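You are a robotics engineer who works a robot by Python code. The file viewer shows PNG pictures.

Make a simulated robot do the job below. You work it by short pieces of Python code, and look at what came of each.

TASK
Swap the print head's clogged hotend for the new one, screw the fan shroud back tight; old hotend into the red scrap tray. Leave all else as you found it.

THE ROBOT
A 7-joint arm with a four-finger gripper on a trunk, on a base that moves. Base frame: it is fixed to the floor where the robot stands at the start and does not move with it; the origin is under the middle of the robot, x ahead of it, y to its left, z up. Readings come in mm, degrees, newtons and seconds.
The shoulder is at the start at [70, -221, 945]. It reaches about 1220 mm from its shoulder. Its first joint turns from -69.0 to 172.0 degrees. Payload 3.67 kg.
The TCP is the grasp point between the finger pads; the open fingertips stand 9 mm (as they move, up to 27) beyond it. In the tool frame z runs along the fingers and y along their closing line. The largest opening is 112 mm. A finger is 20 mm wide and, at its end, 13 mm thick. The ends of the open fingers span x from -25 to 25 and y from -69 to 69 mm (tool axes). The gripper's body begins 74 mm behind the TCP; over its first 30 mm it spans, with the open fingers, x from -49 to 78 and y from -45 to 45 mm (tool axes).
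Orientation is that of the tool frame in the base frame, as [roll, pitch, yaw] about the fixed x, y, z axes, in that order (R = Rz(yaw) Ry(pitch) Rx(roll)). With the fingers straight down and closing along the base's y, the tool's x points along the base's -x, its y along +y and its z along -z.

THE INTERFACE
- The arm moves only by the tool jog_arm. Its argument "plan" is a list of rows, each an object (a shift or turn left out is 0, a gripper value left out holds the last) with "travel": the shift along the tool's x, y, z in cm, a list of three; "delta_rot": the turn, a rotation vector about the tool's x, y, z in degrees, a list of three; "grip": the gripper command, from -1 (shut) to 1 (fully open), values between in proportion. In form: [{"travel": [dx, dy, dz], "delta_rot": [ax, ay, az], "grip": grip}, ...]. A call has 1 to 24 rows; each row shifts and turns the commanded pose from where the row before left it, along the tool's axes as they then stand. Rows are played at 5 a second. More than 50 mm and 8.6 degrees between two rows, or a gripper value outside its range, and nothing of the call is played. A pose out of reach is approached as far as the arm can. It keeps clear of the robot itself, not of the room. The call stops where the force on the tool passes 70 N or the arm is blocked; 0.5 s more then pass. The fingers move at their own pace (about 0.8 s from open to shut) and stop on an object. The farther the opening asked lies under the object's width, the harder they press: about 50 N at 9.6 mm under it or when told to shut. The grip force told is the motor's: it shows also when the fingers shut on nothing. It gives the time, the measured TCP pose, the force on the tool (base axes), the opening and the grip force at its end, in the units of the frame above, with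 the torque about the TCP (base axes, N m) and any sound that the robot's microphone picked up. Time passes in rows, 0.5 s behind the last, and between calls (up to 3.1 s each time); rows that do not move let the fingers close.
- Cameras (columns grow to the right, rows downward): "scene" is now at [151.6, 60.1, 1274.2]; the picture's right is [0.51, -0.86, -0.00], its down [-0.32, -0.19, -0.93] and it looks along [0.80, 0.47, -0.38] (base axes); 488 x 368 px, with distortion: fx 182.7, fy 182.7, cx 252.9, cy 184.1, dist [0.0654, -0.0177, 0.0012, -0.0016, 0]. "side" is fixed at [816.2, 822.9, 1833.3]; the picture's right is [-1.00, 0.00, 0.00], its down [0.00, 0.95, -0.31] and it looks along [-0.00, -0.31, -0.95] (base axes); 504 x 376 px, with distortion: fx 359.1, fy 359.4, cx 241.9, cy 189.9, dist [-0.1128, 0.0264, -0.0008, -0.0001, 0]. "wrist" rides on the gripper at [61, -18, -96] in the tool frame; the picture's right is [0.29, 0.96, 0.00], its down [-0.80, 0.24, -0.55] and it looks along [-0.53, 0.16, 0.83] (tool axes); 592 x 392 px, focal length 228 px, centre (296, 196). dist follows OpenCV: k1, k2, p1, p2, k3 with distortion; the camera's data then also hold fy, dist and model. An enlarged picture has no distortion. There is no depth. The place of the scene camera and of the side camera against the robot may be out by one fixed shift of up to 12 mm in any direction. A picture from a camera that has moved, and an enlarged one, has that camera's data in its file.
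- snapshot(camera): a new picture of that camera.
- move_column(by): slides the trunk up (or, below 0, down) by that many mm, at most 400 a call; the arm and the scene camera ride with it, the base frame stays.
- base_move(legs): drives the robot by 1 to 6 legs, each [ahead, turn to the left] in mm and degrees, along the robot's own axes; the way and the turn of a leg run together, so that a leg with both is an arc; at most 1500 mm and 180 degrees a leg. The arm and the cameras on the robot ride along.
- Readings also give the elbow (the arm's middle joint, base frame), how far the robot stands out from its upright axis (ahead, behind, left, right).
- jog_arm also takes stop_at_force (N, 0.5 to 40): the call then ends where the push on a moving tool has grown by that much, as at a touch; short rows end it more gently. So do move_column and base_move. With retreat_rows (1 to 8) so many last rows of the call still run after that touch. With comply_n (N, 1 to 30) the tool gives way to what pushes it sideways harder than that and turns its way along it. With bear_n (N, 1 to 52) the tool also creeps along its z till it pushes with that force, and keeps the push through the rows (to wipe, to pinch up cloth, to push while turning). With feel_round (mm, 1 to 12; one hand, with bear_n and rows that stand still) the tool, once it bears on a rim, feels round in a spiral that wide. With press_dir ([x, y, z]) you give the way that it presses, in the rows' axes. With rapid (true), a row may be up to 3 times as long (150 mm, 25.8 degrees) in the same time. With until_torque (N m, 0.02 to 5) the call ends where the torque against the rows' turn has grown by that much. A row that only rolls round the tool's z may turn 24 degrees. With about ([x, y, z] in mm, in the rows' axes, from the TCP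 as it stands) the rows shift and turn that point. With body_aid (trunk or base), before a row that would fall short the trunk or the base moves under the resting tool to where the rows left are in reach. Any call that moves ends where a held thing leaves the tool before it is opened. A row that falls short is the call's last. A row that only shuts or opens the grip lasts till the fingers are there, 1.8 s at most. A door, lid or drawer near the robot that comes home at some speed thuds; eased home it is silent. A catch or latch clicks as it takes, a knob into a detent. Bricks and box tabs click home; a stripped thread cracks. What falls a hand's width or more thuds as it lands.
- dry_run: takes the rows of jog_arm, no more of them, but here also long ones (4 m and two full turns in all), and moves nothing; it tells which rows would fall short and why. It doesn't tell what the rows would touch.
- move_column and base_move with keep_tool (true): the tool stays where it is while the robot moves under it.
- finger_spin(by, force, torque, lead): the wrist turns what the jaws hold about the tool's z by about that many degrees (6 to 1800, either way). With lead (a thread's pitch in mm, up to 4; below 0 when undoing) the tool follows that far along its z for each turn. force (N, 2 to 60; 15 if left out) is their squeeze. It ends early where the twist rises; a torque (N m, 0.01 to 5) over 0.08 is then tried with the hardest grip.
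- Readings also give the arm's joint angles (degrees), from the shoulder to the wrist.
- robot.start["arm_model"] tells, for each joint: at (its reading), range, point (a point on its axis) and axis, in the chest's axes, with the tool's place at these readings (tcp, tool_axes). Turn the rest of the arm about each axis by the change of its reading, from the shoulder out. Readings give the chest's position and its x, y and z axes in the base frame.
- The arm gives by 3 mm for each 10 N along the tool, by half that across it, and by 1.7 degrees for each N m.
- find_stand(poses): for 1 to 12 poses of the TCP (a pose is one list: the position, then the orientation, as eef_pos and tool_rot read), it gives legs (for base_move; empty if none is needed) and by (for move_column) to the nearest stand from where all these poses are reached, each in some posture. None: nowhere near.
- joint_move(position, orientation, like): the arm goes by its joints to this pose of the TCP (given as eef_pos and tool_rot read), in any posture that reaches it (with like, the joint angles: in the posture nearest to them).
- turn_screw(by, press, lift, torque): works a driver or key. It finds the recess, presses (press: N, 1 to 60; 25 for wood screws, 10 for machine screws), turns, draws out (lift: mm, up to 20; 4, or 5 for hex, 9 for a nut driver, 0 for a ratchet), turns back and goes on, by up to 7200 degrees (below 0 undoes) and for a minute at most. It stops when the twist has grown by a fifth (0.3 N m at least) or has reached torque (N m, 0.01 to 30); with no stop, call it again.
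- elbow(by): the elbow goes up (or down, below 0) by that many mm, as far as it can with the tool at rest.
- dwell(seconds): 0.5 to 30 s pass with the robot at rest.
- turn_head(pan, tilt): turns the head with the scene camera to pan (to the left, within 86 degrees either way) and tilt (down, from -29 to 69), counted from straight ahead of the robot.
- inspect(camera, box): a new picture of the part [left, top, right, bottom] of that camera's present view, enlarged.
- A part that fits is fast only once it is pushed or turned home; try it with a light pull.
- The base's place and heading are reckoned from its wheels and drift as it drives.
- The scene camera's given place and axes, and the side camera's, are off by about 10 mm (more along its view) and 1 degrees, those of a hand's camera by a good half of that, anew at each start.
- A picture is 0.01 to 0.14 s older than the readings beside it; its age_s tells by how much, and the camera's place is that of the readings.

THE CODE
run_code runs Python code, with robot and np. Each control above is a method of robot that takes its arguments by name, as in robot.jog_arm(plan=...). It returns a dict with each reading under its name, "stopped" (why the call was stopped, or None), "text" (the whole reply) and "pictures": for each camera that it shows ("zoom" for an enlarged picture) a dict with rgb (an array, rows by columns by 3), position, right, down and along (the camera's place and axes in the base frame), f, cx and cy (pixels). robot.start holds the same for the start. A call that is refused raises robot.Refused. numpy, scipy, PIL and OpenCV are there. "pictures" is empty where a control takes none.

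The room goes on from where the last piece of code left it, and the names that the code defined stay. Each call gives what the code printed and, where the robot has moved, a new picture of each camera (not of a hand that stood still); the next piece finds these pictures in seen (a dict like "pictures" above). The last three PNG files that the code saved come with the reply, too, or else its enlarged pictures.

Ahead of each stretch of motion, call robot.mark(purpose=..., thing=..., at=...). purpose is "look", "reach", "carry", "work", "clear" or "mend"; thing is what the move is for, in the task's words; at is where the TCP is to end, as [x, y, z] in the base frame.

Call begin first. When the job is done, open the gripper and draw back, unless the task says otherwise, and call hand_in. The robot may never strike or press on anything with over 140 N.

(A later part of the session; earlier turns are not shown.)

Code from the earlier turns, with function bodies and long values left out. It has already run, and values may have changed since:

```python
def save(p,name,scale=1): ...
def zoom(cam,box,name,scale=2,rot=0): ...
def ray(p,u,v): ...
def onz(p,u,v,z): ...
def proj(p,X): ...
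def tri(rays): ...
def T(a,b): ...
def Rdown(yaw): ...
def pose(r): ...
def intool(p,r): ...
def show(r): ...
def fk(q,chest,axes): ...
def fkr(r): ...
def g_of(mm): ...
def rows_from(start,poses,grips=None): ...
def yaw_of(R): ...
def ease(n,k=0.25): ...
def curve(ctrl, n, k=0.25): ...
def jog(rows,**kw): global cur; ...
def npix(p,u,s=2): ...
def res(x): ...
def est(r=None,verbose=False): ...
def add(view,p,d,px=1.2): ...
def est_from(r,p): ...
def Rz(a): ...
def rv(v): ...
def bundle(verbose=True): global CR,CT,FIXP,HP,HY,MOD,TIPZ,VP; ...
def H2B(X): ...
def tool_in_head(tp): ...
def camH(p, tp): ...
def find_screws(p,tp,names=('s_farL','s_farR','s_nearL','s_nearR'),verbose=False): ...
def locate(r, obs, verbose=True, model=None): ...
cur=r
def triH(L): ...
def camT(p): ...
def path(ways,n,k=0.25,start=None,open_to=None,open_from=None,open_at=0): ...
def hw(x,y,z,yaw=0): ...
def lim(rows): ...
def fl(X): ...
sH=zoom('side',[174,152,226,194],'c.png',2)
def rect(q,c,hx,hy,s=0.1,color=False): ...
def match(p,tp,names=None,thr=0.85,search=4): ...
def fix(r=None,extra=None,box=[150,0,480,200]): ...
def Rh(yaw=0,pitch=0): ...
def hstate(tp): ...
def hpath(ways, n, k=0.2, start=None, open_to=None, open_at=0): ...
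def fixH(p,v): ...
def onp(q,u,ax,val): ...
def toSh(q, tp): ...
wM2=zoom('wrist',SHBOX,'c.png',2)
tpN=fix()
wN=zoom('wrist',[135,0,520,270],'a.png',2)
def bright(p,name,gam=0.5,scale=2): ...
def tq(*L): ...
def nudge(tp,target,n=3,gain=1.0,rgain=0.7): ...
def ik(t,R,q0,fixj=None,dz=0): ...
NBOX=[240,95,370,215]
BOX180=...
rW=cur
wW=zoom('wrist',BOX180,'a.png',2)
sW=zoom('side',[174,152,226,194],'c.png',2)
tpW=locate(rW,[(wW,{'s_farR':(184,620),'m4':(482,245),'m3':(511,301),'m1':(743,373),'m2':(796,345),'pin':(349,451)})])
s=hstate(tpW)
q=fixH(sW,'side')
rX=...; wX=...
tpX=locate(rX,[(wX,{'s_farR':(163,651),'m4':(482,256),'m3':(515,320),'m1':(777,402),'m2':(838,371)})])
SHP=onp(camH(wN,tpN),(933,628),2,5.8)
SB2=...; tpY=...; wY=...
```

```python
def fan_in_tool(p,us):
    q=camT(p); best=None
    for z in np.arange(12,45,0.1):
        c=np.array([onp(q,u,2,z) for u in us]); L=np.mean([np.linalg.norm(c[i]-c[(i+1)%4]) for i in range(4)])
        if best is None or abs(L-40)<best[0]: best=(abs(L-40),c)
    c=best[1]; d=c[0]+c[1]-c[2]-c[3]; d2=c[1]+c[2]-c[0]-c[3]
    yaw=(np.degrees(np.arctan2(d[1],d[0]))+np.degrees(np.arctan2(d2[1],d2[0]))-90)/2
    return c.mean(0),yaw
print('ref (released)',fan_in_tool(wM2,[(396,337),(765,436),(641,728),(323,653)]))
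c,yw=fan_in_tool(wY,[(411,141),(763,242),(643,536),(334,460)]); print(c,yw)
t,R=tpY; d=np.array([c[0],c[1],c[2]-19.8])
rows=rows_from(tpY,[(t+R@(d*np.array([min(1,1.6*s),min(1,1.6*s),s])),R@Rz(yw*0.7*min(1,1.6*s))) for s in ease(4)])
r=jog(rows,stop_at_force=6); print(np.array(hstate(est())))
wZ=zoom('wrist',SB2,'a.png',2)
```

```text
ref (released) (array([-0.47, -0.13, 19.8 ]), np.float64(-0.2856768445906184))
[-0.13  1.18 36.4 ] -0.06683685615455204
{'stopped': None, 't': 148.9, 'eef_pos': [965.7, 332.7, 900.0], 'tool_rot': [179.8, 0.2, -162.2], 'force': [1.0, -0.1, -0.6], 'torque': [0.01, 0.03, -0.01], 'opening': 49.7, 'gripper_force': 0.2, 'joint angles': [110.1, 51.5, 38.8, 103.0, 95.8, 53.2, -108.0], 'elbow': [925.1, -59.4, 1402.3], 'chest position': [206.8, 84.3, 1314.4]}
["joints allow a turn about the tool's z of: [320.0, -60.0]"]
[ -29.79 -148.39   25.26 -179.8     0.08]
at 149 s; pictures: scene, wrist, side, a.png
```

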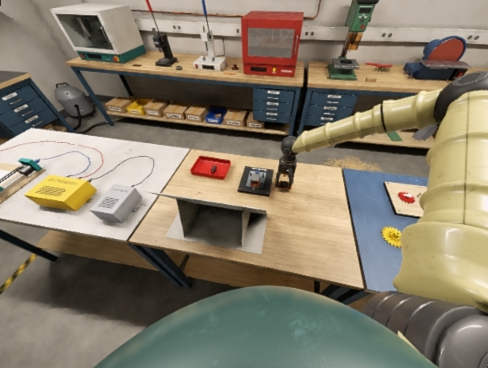

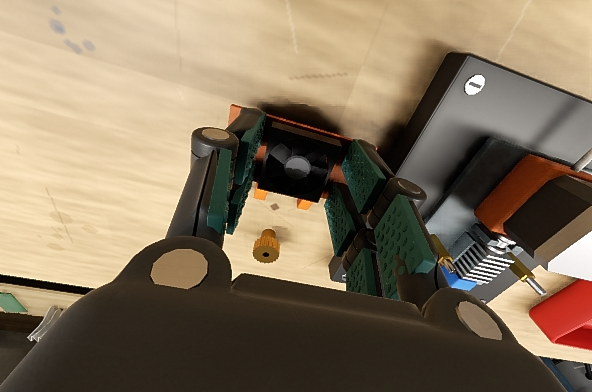

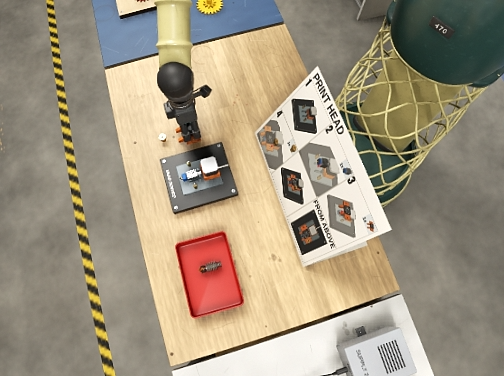

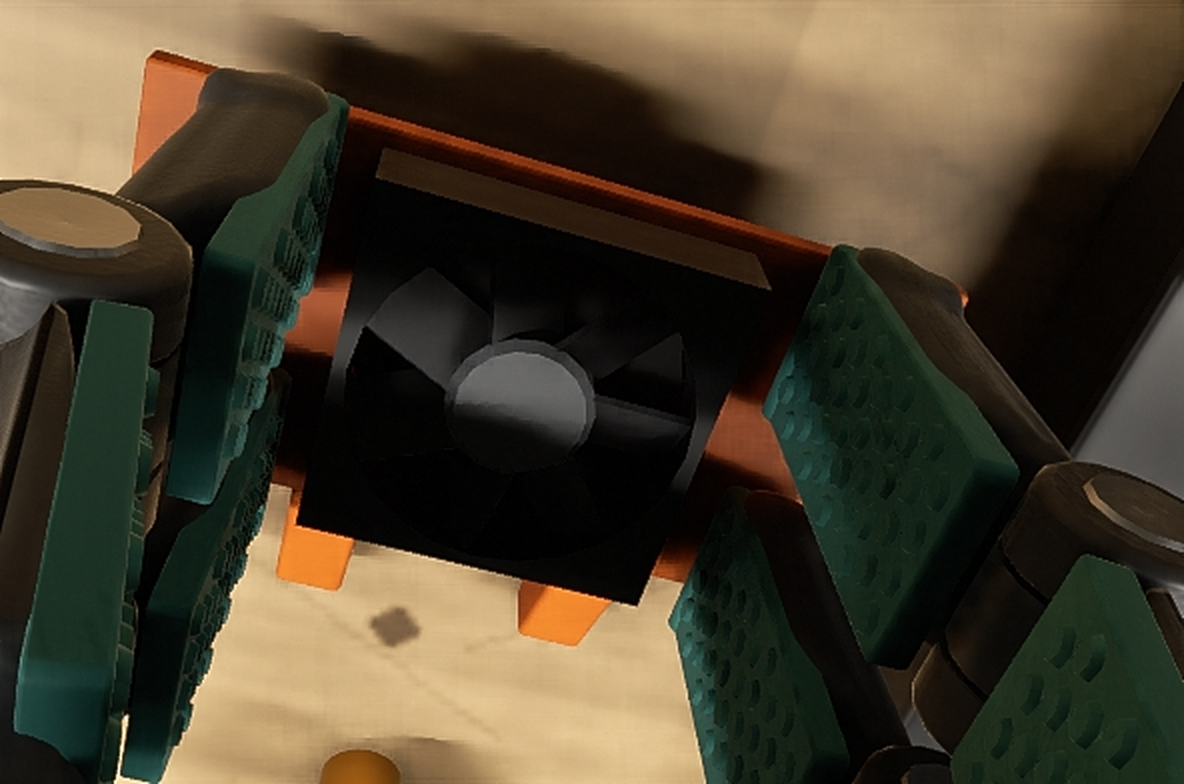

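```python
c,yw=fan_in_tool(wZ,[(375,178),(772,290),(638,607),(296,525)]); print(c,yw)
r=jog([{'grip':g_of(33)}]); tp=est(); print(np.array(hstate(tp)))
wZ2=zoom('wrist',SB2,'b.png',2)
if 39<r['opening']<41:
    robot.mark(purpose='carry',thing='fan shroud',at=fl(H2B([c[0],0,56])))
    r=jog(hpath([(-30,-148.5,70,180),(-20,-140,122,180),(c[0]+1,0,126,180),(c[0],0,74,180)],16,k=0.25,start=tp))
    r1=cur; print(np.array(hstate(est())))
    w1=zoom('wrist',BOX180,'a.png',2); w1b=zoom('wrist',SB2,'b.png',2); s1=zoom('side',[174,152,226,194],'c.png',2)
```

```text
[ 0.65 -1.19 19.1 ] -0.015769432264399086
{'stopped': None, 't': 149.5, 'eef_pos': [965.9, 331.6, 900.0], 'tool_rot': [179.8, 0.2, -161.7], 'force': [-0.2, -0.9, -0.2], 'torque': [-0.04, -0.02, -0.04], 'opening': 40.0, 'gripper_force': 30.2, 'joint angles': [110.2, 51.6, 38.9, 103.0, 95.9, 53.3, -108.7], 'elbow': [926.6, -55.6, 1405.1], 'chest position': [206.7, 84.2, 1314.4]}
['mean force: [0.09, 0.15, 0.03]', "joints allow a turn about the tool's z of: [320.0, -60.0]"]
[ -29.5  -148.56   26.31 -179.29    0.07]
limits (np.float64(1.9991068927658964), np.float64(0.2496794839196902))
{'stopped': None, 't': 153.2, 'eef_pos': [949.1, 483.3, 944.5], 'tool_rot': [-179.8, 0.1, -162.8], 'force': [-0.4, 0.4, 0.4], 'torque': [-0.03, -0.01, -0.01], 'opening': 40.0, 'gripper_force': 30.5, 'joint angles': [107.5, 37.4, 45.7, 91.8, 105.1, 57.3, -106.9], 'elbow': [917.5, 72.8, 1417.8], 'chest position': [206.6, 84.2, 1314.4]}
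["joints allow a turn about the tool's z of: [310.0, -60.0]"]
[  1.31  -0.12  70.84 179.67   0.05]
at 153 s; pictures: scene, wrist, side, a.png, b.png, c.png
```

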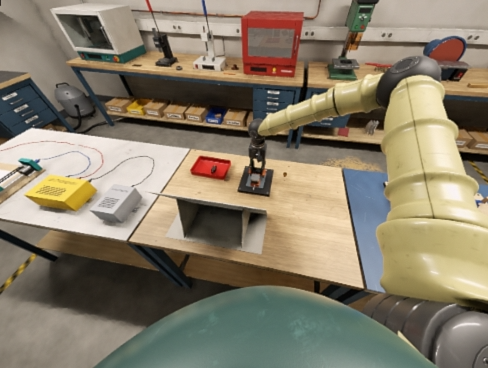

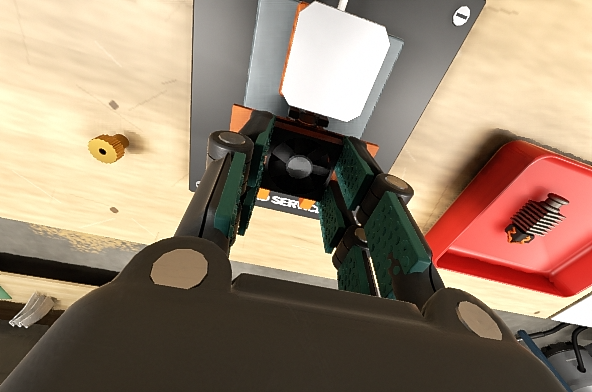

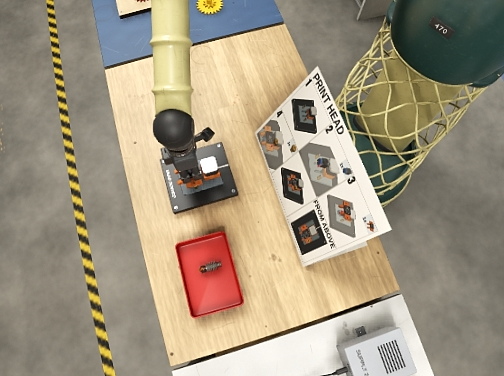

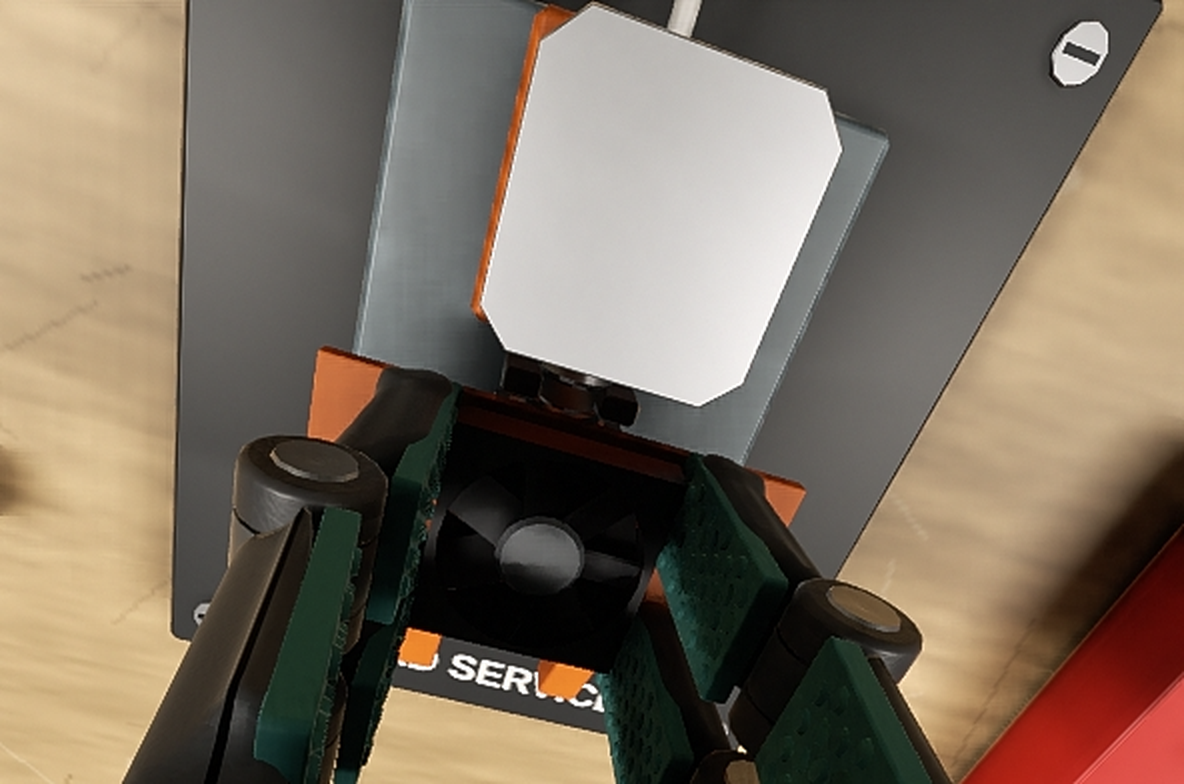

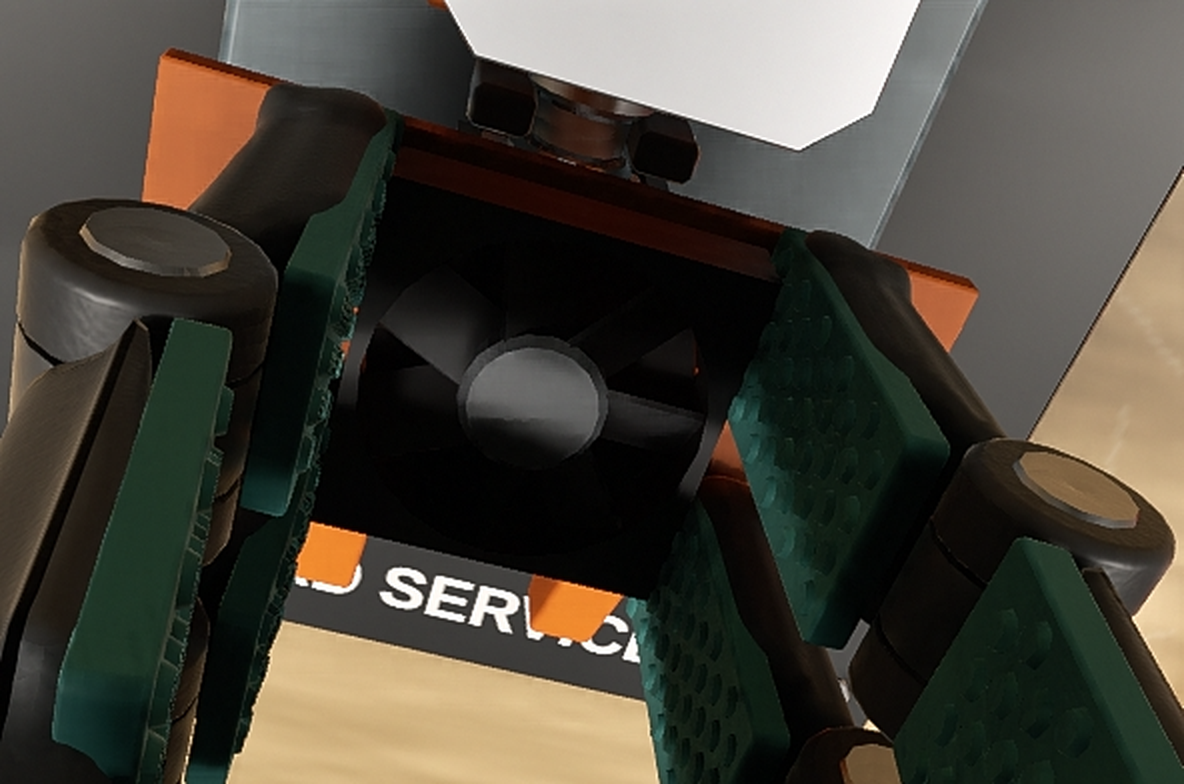

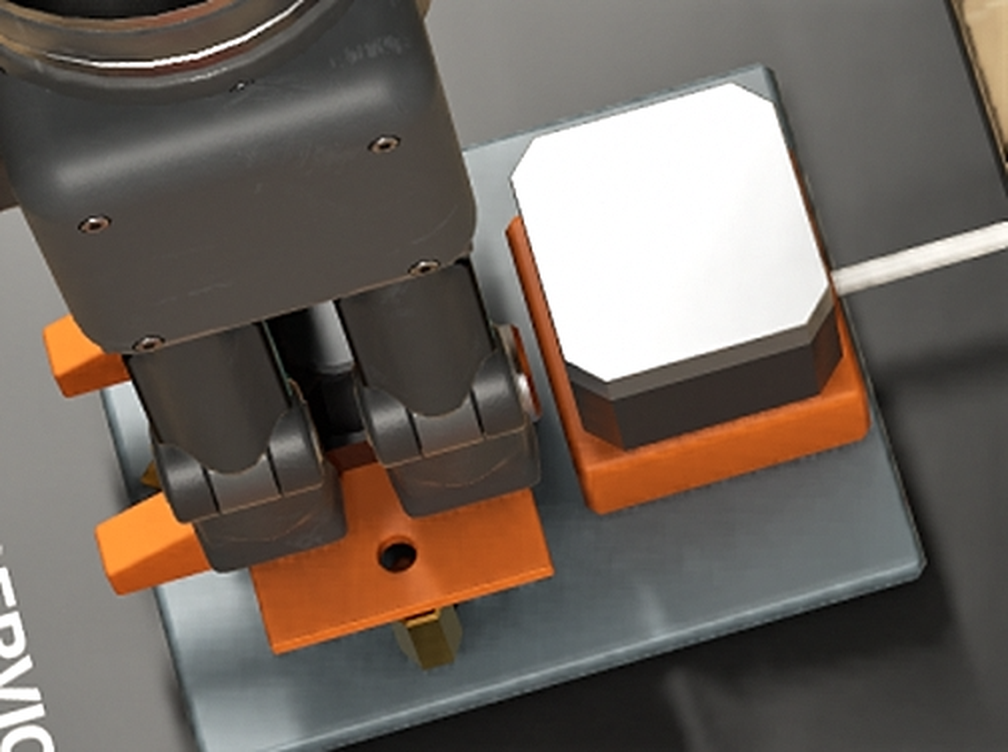

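```python
tp1=locate(r1,[(w1,{'s_nearL':(1081,53.5),'m4':(480,305),'m3':(504,350),'m1':(699,407),'m2':(742,385)})])
q=camT(w1b); a=onp(q,(160,57),2,29.0); b=onp(q,(980,292),2,29.0); print('rear corners in tool',a,b,(a+b)/2,'hub',onp(q,(532,405),2,19.2))
q=camT(wZ); print('before',onp(q,(146,59),2,29.0),onp(q,(519,408),2,19.2))
zt=hstate(tp1)[2]-29.0
q=camH(w1b,tp1); a=onp(q,(160,57),2,zt); b=onp(q,(980,292),2,zt); print('in head',a,b,(a+b)/2)
q=fixH(s1,'side'); print('hole',onp(q,(397.5,555),2,zt),'corners',onp(q,(273,646),2,zt),onp(q,(553,567),2,zt))
q=fixH(sH,'side'); print('was: hole',onp(q,(411,586),2,27),'corners',onp(q,(288,679),2,27),onp(q,(565,601),2,27),'stud',onp(q,(404,569),2,35.2))
```

```text
corr [ 0.2  -0.4  -0.18  0.02  0.01  0.01] res [ 0.47  0.33 -0.1   1.05  0.27 -0.01 -1.51 -0.03  0.49 -1.66]
tool in head (array([ 1.38, -0.56, 70.66]), array([-179.81,    0.04,  179.68]))
rear corners in tool [ 23.05 -43.87  29.  ] [23.42 43.29 29.  ] [23.23 -0.29 29.  ] hub [ 2.  -0.3 19.2]
before [ 22.49 -45.14  29.  ] [ 1.29 -1.51 19.2 ]
in head [-21.86 -44.42  41.66] [-21.82  42.68  41.66] [-21.84  -0.87  41.66]
hole [ 0.15 34.78 41.66] corners [21.74 43.25 41.66] [-21.78  43.58  41.66]
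was: hole [-0.04 34.77 27.  ] corners [21.73 43.72 27.  ] [-21.94  44.1   27.  ] stud [ 0.01 34.83 35.2 ]
at 153 s; pictures: none, as the robot has not moved
```

```python
s=hstate(tp1)
rows=nudge(tp1,(s[0]-0.1,s[1]+0.45,s[2]-1.5,s[3],0),1,rgain=0.0)+[{'travel':[0,0,0.15]}]*8+[{'travel':[0,0,0.07]}]*8
r=jog(rows,stop_at_force=5); r2=cur; print(np.array(hstate(est())))
w2=zoom('wrist',BOX180,'a.png',2); s2=zoom('side',[174,152,226,194],'c.png',2); c2=zoom('scene',[228,158,284,200],'b.png',2)
```

```text
{'stopped': "stopped in row 16: the force on the tool changed by as much as was asked; the commanded pose now lies on the row's line, as far along as the tool got", 't': 156.9, 'eef_pos': [948.6, 483.0, 931.8], 'tool_rot': [-179.9, 0.1, -162.8], 'force': [0.2, -0.7, 1.5], 'torque': [0.09, 0.08, -0.02], 'opening': 40.0, 'gripper_force': 30.6, 'joint angles': [106.4, 37.1, 45.6, 91.3, 104.6, 56.4, -106.8], 'elbow': [918.0, 79.3, 1412.7], 'chest position': [206.4, 84.2, 1314.4]}
["joints allow a turn about the tool's z of: [310.0, -60.0]", "stopped in row 16: the force on the tool changed by as much as was asked; the commanded pose now lies on the row's line, as far along as the tool got"]
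[  0.95  -0.26  57.04 179.66   0.05]
at 157 s; pictures: scene, wrist, side, a.png, c.png, b.png
```

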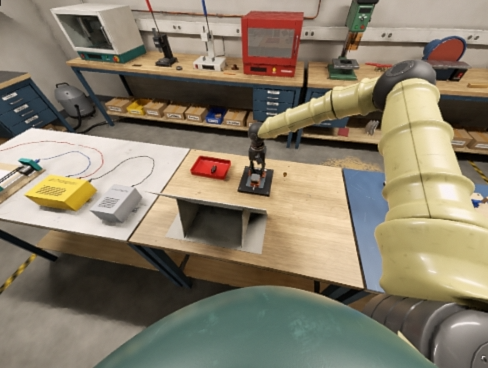

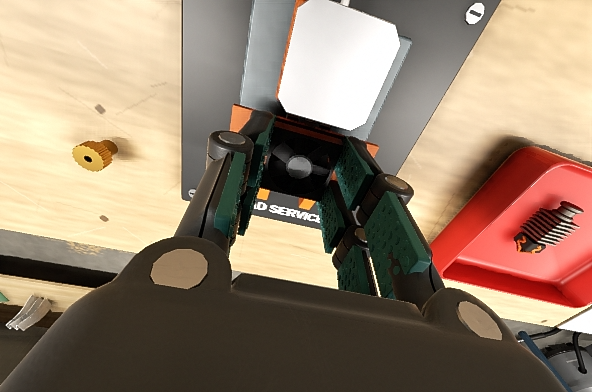

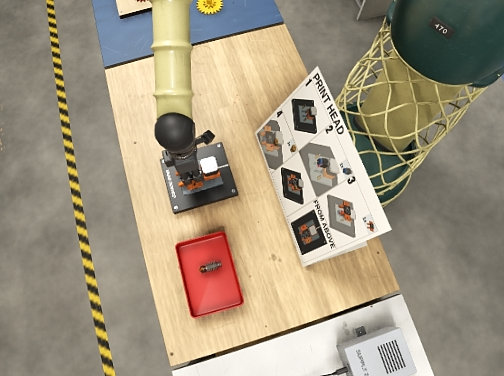

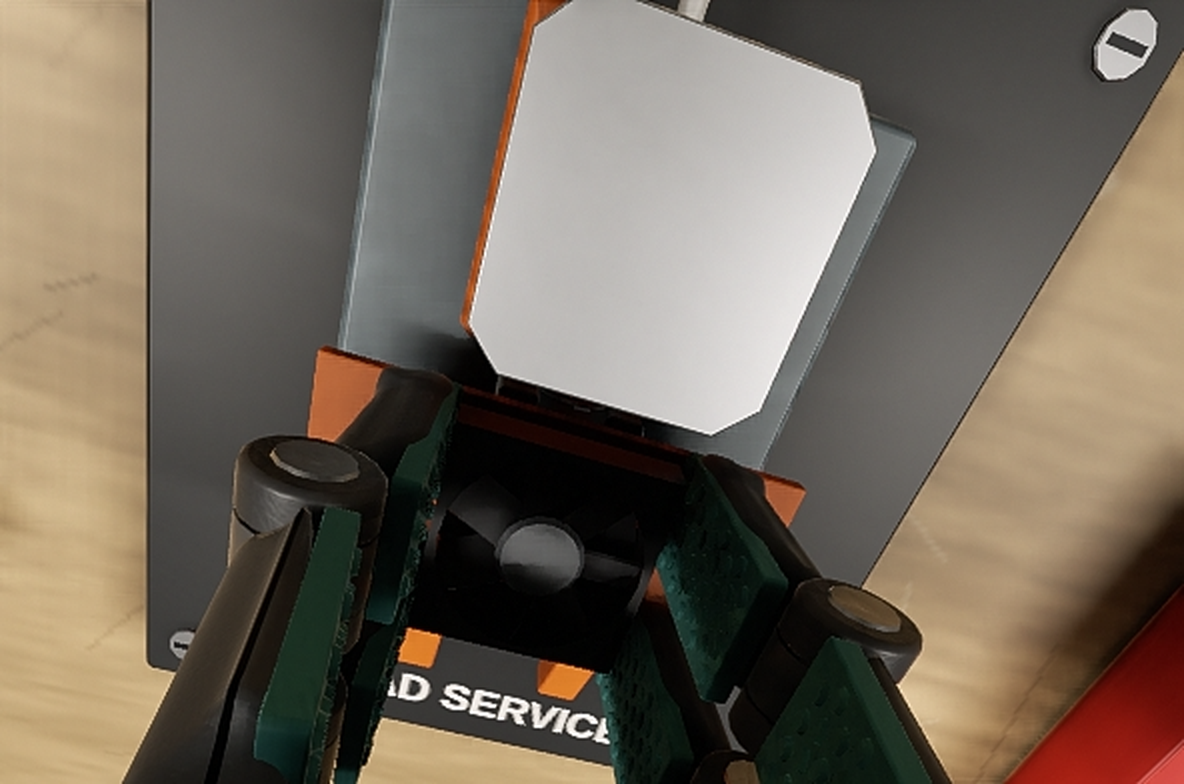

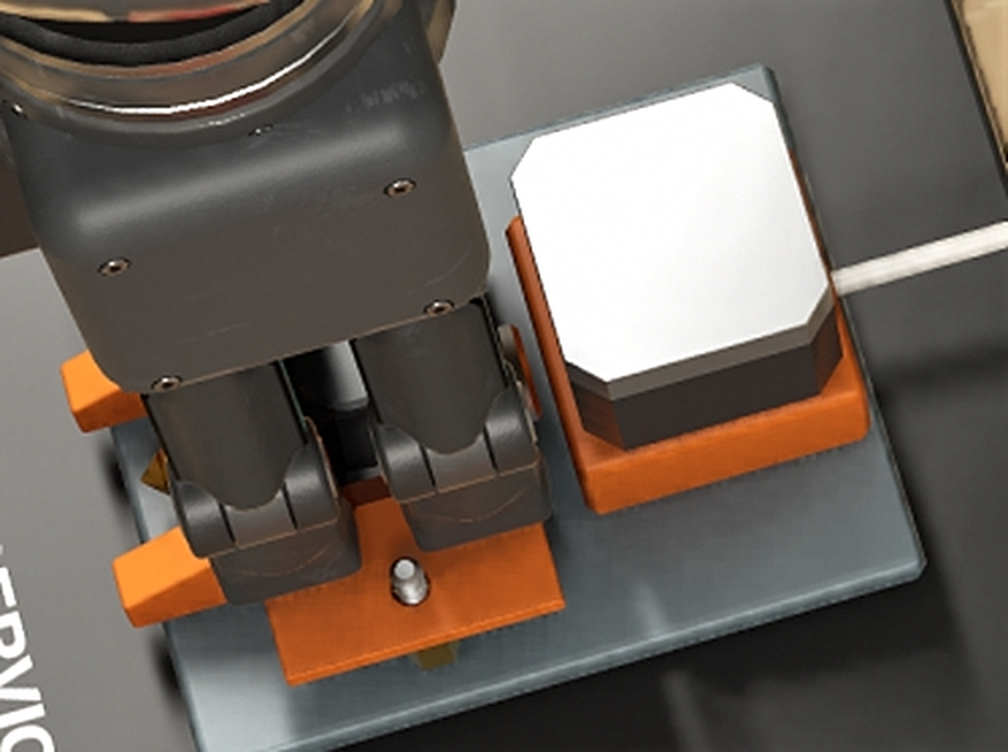

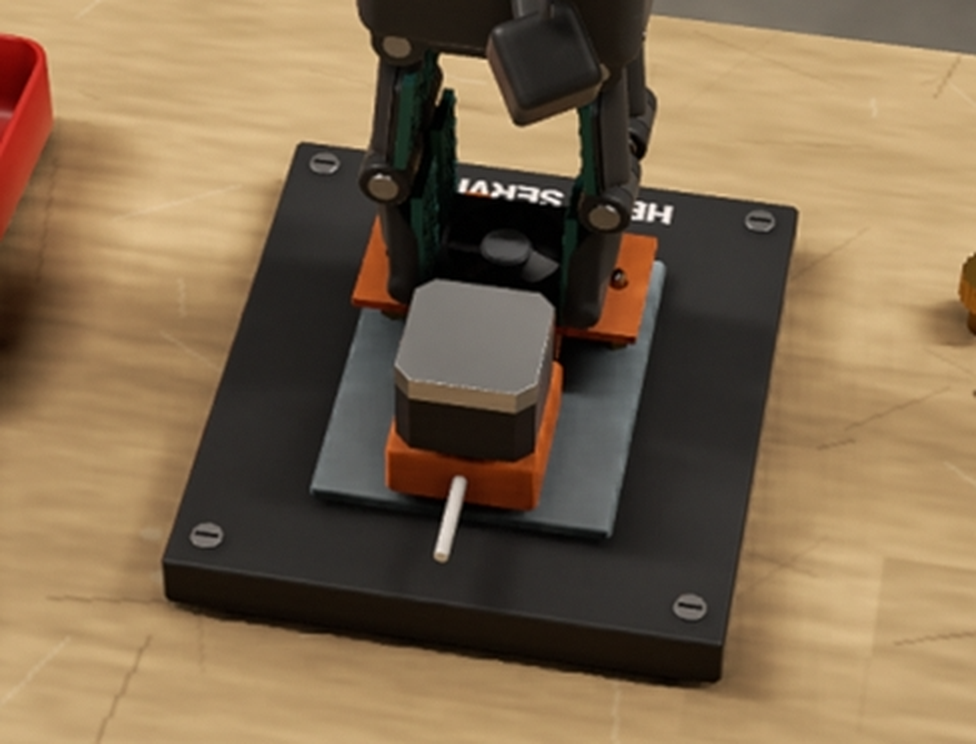

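```python
robot.mark(purpose='clear',thing='fan shroud',at=fl(H2B([1,0,80])))
r=jog([{'grip':g_of(47)}]); tp=est()
robot.mark(purpose='reach',thing='thumb nut of the fan shroud',at=fl(H2B([55.3,-150.5,16.6])))
r=jog(hpath([(1,-0.3,75,180),(5,-6,102,180),(55.3,-150.5,100,180),(55.3,-150.5,36,180)],14,k=0.25,start=tp,open_to=36,open_at=7))
r3=cur; tp3=est(); print(np.array(hstate(tp3)))
NUTBOX=[240,105,410,255]
w3=zoom('wrist',NUTBOX,'a.png',2); s3=zoom('side',[174,152,226,194],'c.png',2)
```

```text
{'stopped': None, 't': 157.7, 'eef_pos': [948.3, 482.8, 931.8], 'tool_rot': [-179.9, 0.0, -162.8], 'force': [-0.3, 0.0, 0.6], 'torque': [0.0, 0.01, -0.04], 'opening': 47.1, 'gripper_force': 0.0, 'joint angles': [106.4, 37.1, 45.6, 91.4, 104.6, 56.4, -106.8], 'elbow': [916.6, 79.1, 1410.2], 'chest position': [206.5, 84.4, 1314.4]}
['mean force: [0.0, 0.24, 0.7]', "joints allow a turn about the tool's z of: [310.0, -60.0]"]
limits (np.float64(2.0704626090990126), np.float64(0.15807180384373729))
{'stopped': None, 't': 160.9, 'eef_pos': [1047.4, 356.4, 909.9], 'tool_rot': [179.9, -0.1, -162.2], 'force': [0.6, 0.1, -0.3], 'torque': [-0.01, -0.05, -0.01], 'opening': 36.2, 'gripper_force': 0.1, 'joint angles': [106.7, 49.3, 42.8, 90.1, 103.0, 56.3, -119.7], 'elbow': [929.4, -31.0, 1389.4], 'chest position': [206.8, 84.4, 1314.4]}
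["joints allow a turn about the tool's z of: [320.0, -50.0]"]
[  56.21 -150.02   35.56 -179.79   -0.14]
at 161 s; pictures: scene, wrist, side, a.png, c.png
```

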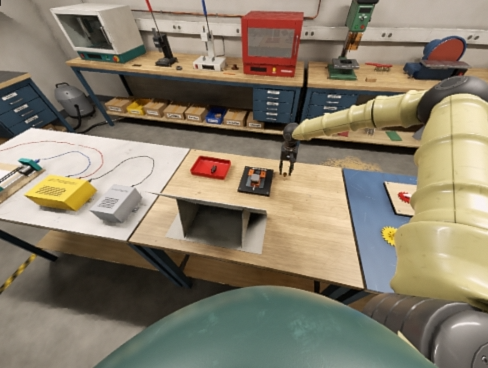

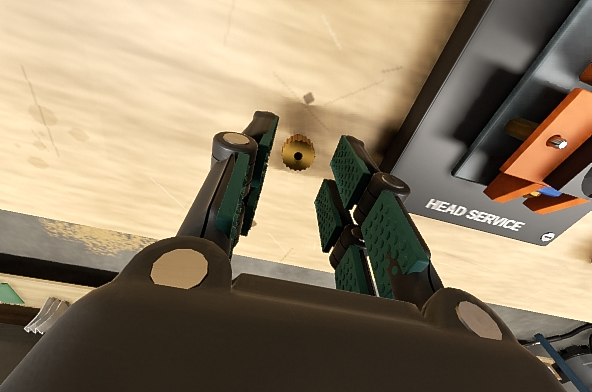

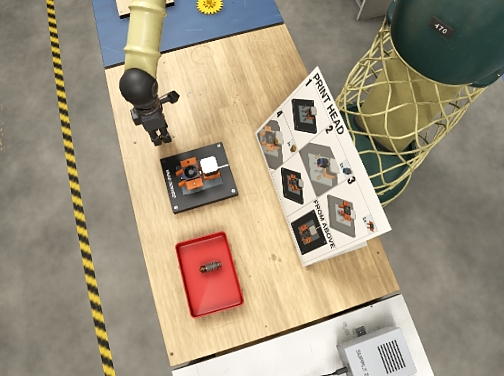

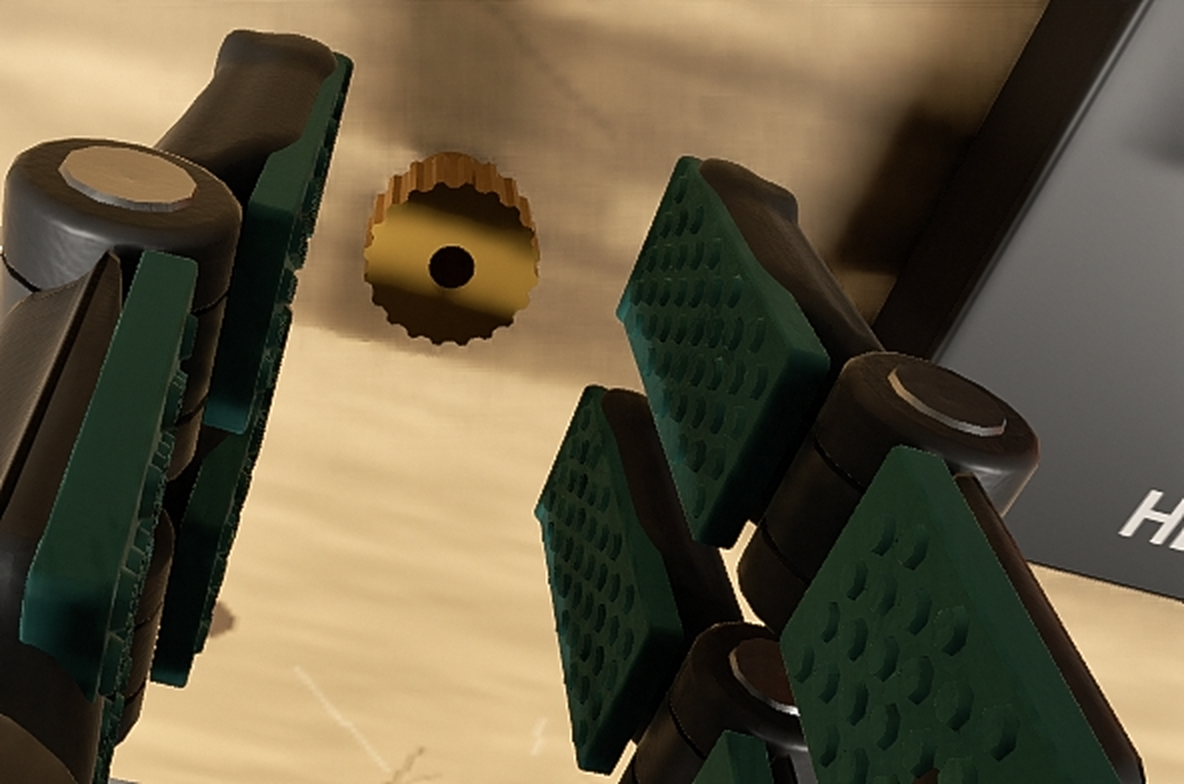

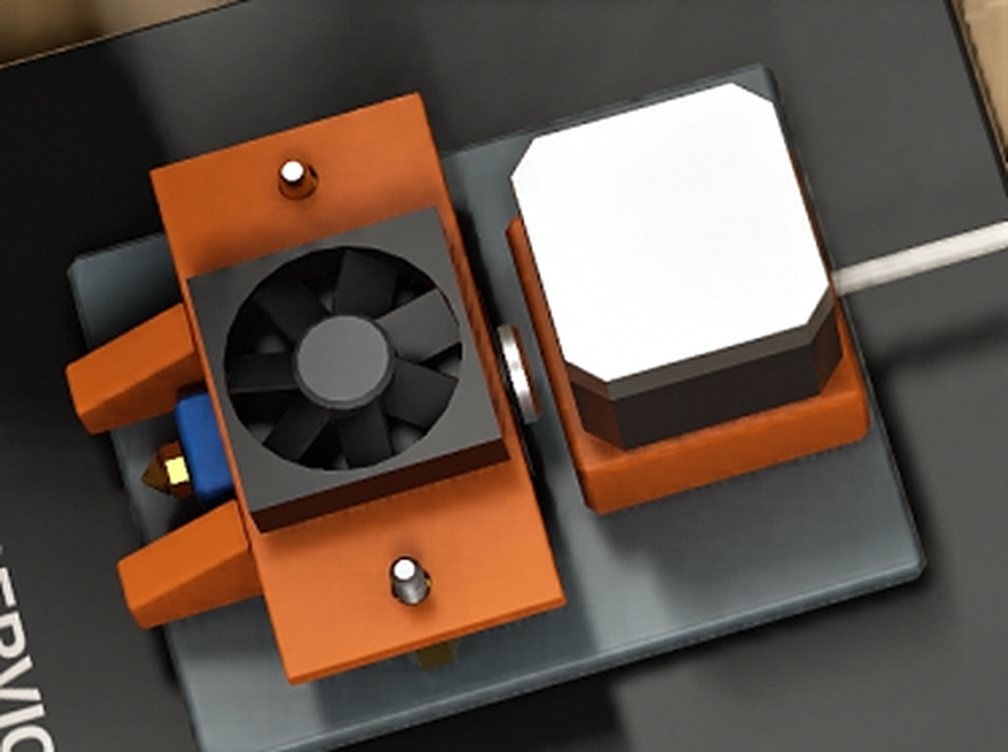

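```python
X=onp(camH(w3,tp3),(451.5,267),2,-1.1); print(X)
rows=nudge(tp3,(X[0],X[1],16.4,180.2,0),4,gain=0.8,rgain=0.5)
r=jog(rows,stop_at_force=5); tp=est(); print(np.array(hstate(tp)))
w4=zoom('wrist',NUTBOX,'a.png',2)
```

```text
[  54.98 -150.62   -1.1 ]
{'stopped': None, 't': 162.3, 'eef_pos': [1045.6, 355.8, 890.4], 'tool_rot': [179.9, -0.1, -162.2], 'force': [0.5, -0.8, -0.1], 'torque': [-0.01, -0.03, 0.02], 'opening': 36.2, 'gripper_force': 0.1, 'joint angles': [105.1, 48.9, 42.7, 89.4, 102.6, 54.9, -119.6], 'elbow': [928.9, -26.4, 1381.5], 'chest position': [206.7, 84.2, 1314.4]}
["joints allow a turn about the tool's z of: [320.0, -50.0]"]
[  54.63 -150.32   16.73 -179.83   -0.13]
at 162 s; pictures: scene, wrist, side, a.png
```

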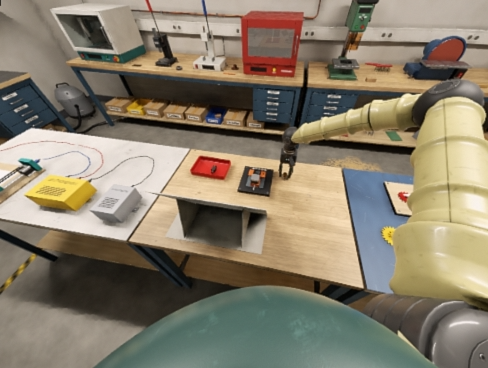

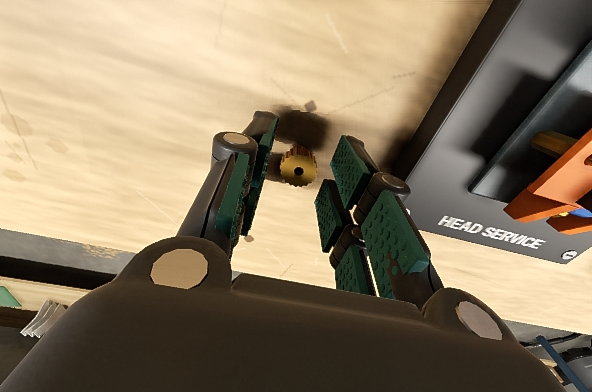

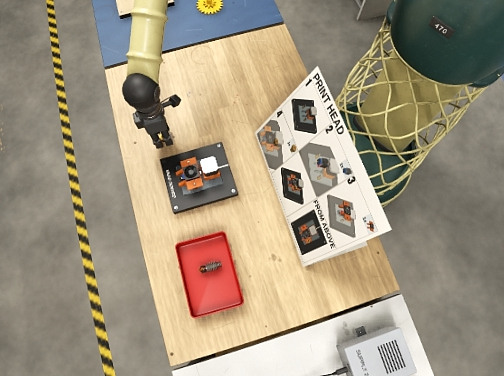

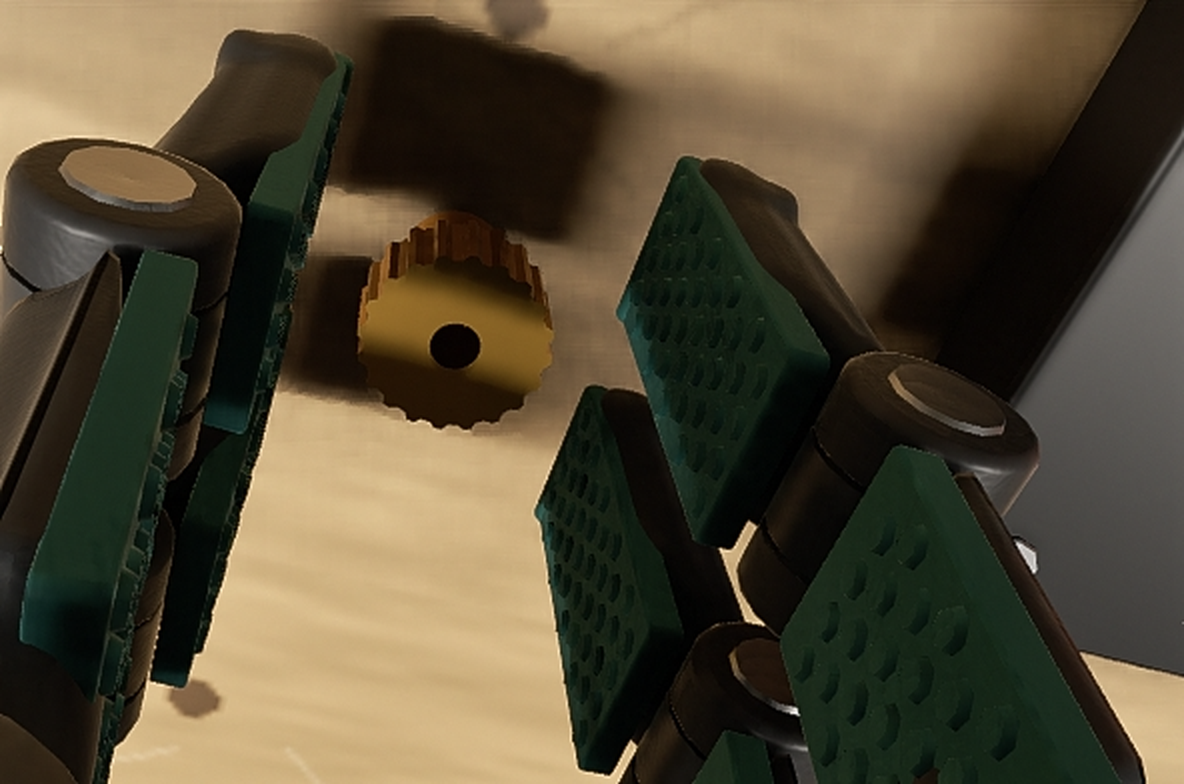

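```python
r=jog([{'grip':g_of(24)},{'grip':g_of(13)}]); tpb=est(); tp=((tp[0]+tpb[0])/2,tpb[1])
if 17.5<r['opening']<21.5:
    robot.mark(purpose='carry',thing='thumb nut of the fan shroud',at=fl(H2B([0,35,72])))
    r=jog(hpath([(55,-150.4,60,180),(50,-135,115,180),(0,35,122,180),(0,35,84,180)],16,k=0.25,start=tp))
    r5=cur; print(np.array(hstate(est())))
    w5=zoom('wrist',BOX180,'a.png',2); w5b=zoom('wrist',NUTBOX,'b.png',2); s5=zoom('side',[174,152,226,194],'c.png',2)
```

```text
{'stopped': None, 't': 163.2, 'eef_pos': [1045.5, 355.7, 890.1], 'tool_rot': [179.8, -0.1, -162.2], 'force': [-0.1, -0.1, 0.5], 'torque': [-0.01, -0.02, 0.0], 'opening': 18.0, 'gripper_force': 19.8, 'joint angles': [105.1, 48.9, 42.7, 89.4, 102.7, 54.9, -119.7], 'elbow': [928.9, -26.4, 1381.5], 'chest position': [206.8, 84.2, 1314.4]}
['mean force: [-0.12, 0.22, -0.03]', "joints allow a turn about the tool's z of: [320.0, -50.0]"]
limits (np.float64(2.2056506428107165), np.float64(0.1502220240065383))
{'stopped': None, 't': 166.8, 'eef_pos': [939.3, 516.2, 956.9], 'tool_rot': [-179.7, 0.0, -162.7], 'force': [-0.3, 0.8, -0.3], 'torque': [0.01, 0.02, 0.0], 'opening': 18.0, 'gripper_force': 19.8, 'joint angles': [106.7, 34.5, 47.9, 89.4, 106.3, 59.0, -106.3], 'elbow': [911.7, 99.8, 1418.1], 'chest position': [206.4, 84.4, 1314.4]}
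["joints allow a turn about the tool's z of: [310.0, -60.0]"]
[  1.42  35.23  82.19 179.72  -0.01]
at 167 s; pictures: scene, wrist, side, a.png, b.png, c.png
```

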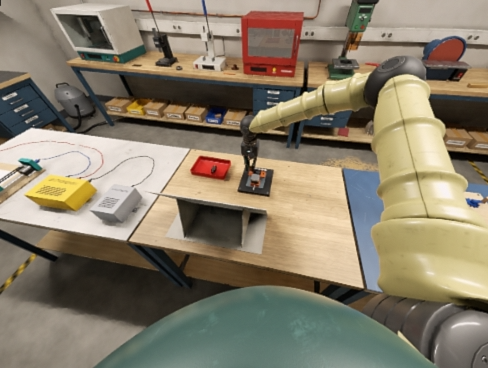

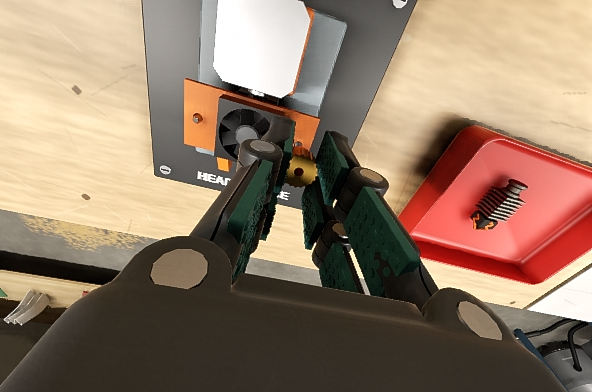

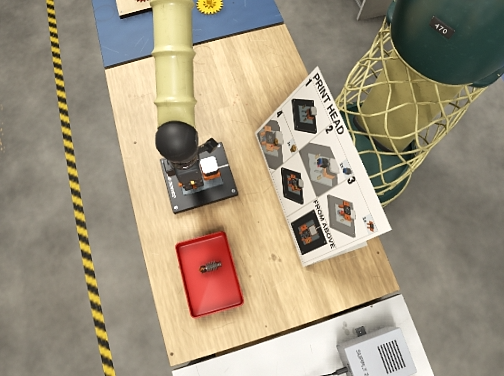

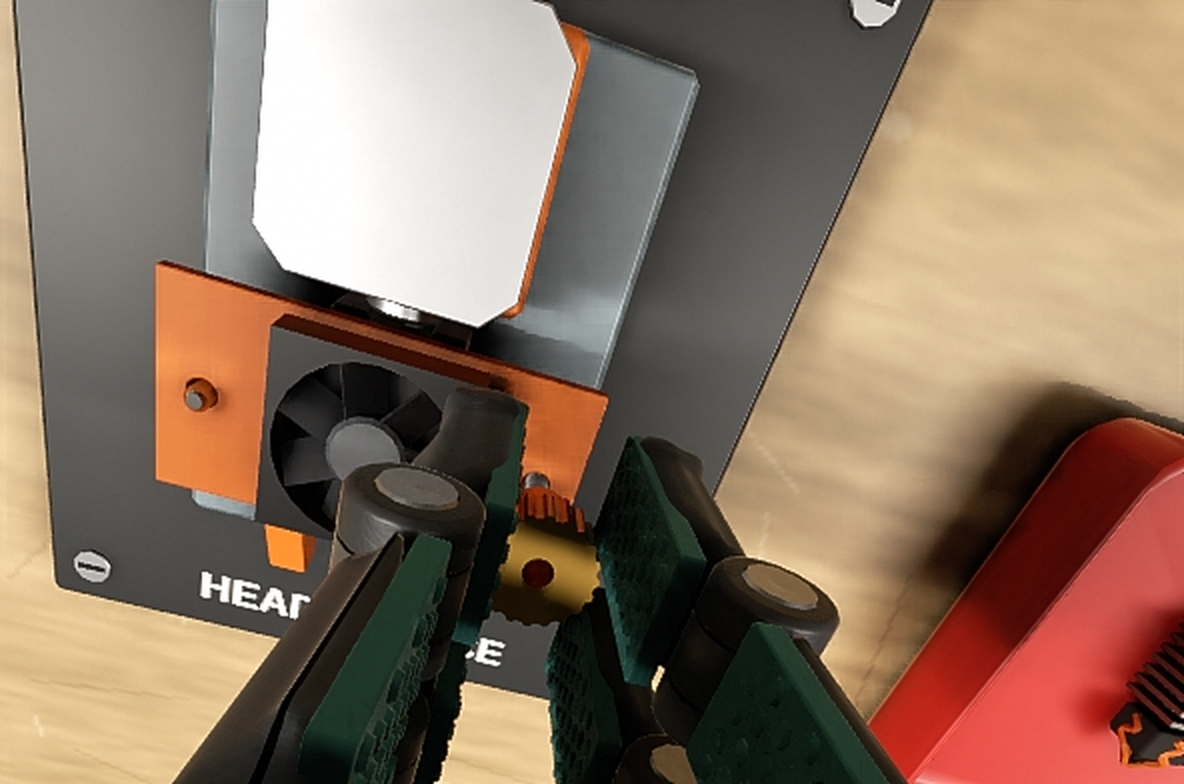

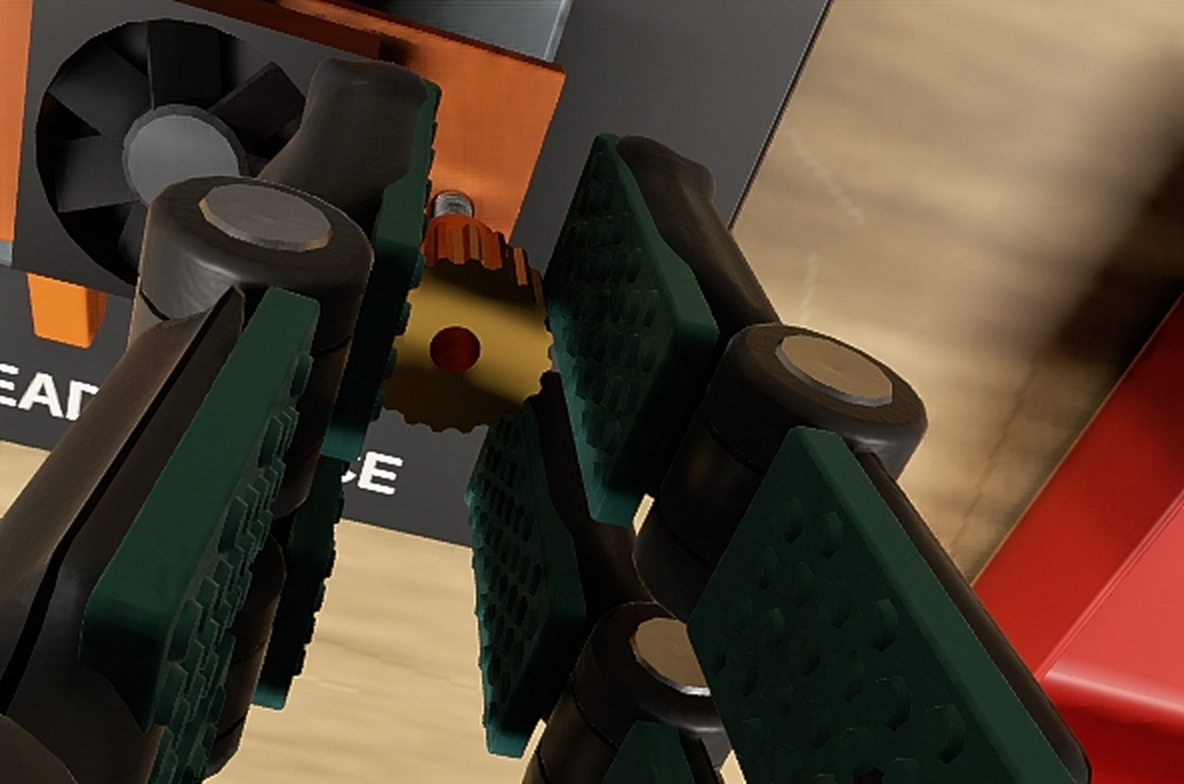

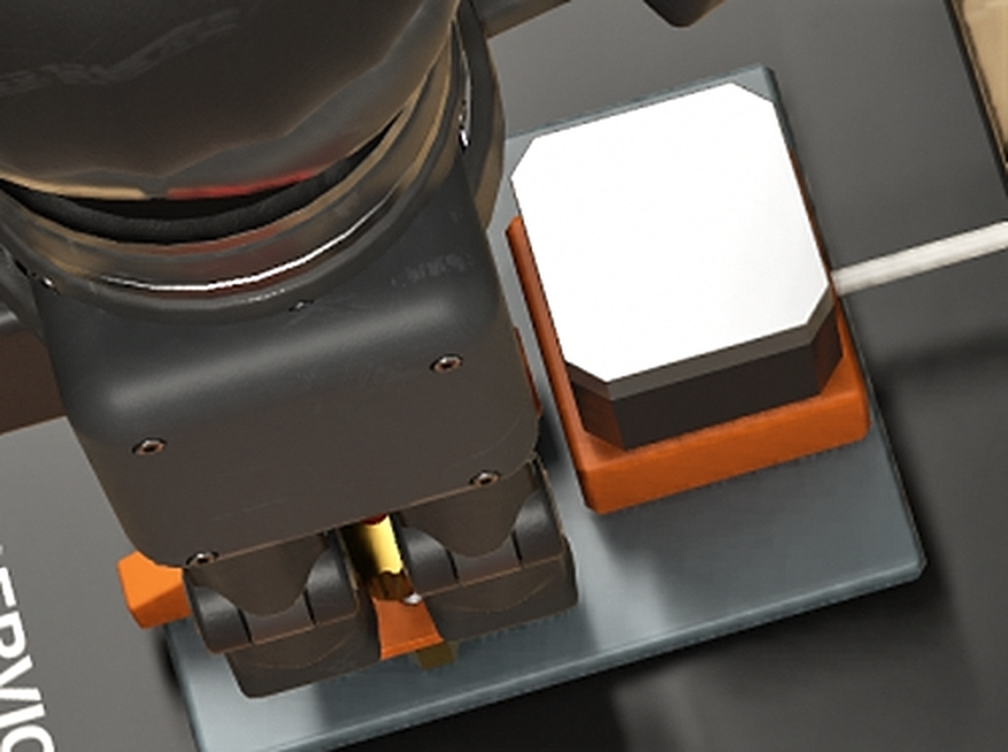

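```python
tp5=locate(r5,[(w5,{'s_farR':(91.5,567),'pin':(194,400),'m4':(251,221),'m3':(281,268),'m1':(477,328),'m2':(516,305)})])
t,R=tp5; print('nut bottom',Rz(HY).T@(t+R@[0,0,41.6]-HP))
q=camH(w5b,tp5); print('stud edge',onp(q,(454,191),2,27))
```

```text
corr [-0.47  0.38 -0.42 -0.02 -0.02  0.04] res [-0.22  0.02 -0.7   0.13  0.15  2.2   0.81  0.43 -0.59 -0.92  0.53 -2.06]
tool in head (array([ 1.09, 35.73, 81.77]), array([-179.7 ,    0.01,  179.76]))
nut bottom [ 1.09 35.51 40.17]
stud edge [-3.05 34.38 27.  ]
at 167 s; pictures: none, as the robot has not moved
```

```python
rows=nudge(tp5,(-0.05,35.05,78.3,180,0),3,gain=0.9,rgain=0.6)+[{'travel':[0,0,0.1]}]*5+[{'travel':[0,0,0.06]}]*10
r=jog(rows,stop_at_force=4); r6=cur; print(np.array(hstate(est())))
w6=zoom('wrist',BOX180,'a.png',2); w6b=zoom('wrist',NUTBOX,'b.png',2)
```

```text
{'stopped': "stopped in row 14: the force on the tool changed by as much as was asked; the commanded pose now lies on the row's line, as far along as the tool got", 't': 170.2, 'eef_pos': [936.5, 515.1, 945.5], 'tool_rot': [-179.7, 0.0, -162.7], 'force': [0.1, -1.2, -0.7], 'torque': [-0.03, 0.0, 0.02], 'opening': 18.0, 'gripper_force': 20.3, 'joint angles': [106.0, 34.3, 47.7, 89.3, 105.9, 58.4, -106.0], 'elbow': [910.4, 104.2, 1416.2], 'chest position': [206.7, 84.3, 1314.4]}
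["joints allow a turn about the tool's z of: [310.0, -60.0]", "stopped in row 14: the force on the tool changed by as much as was asked; the commanded pose now lies on the row's line, as far along as the tool got"]
[ -0.74  35.09  71.22 179.71  -0.04]
at 170 s; pictures: scene, wrist, side, a.png, b.png
```

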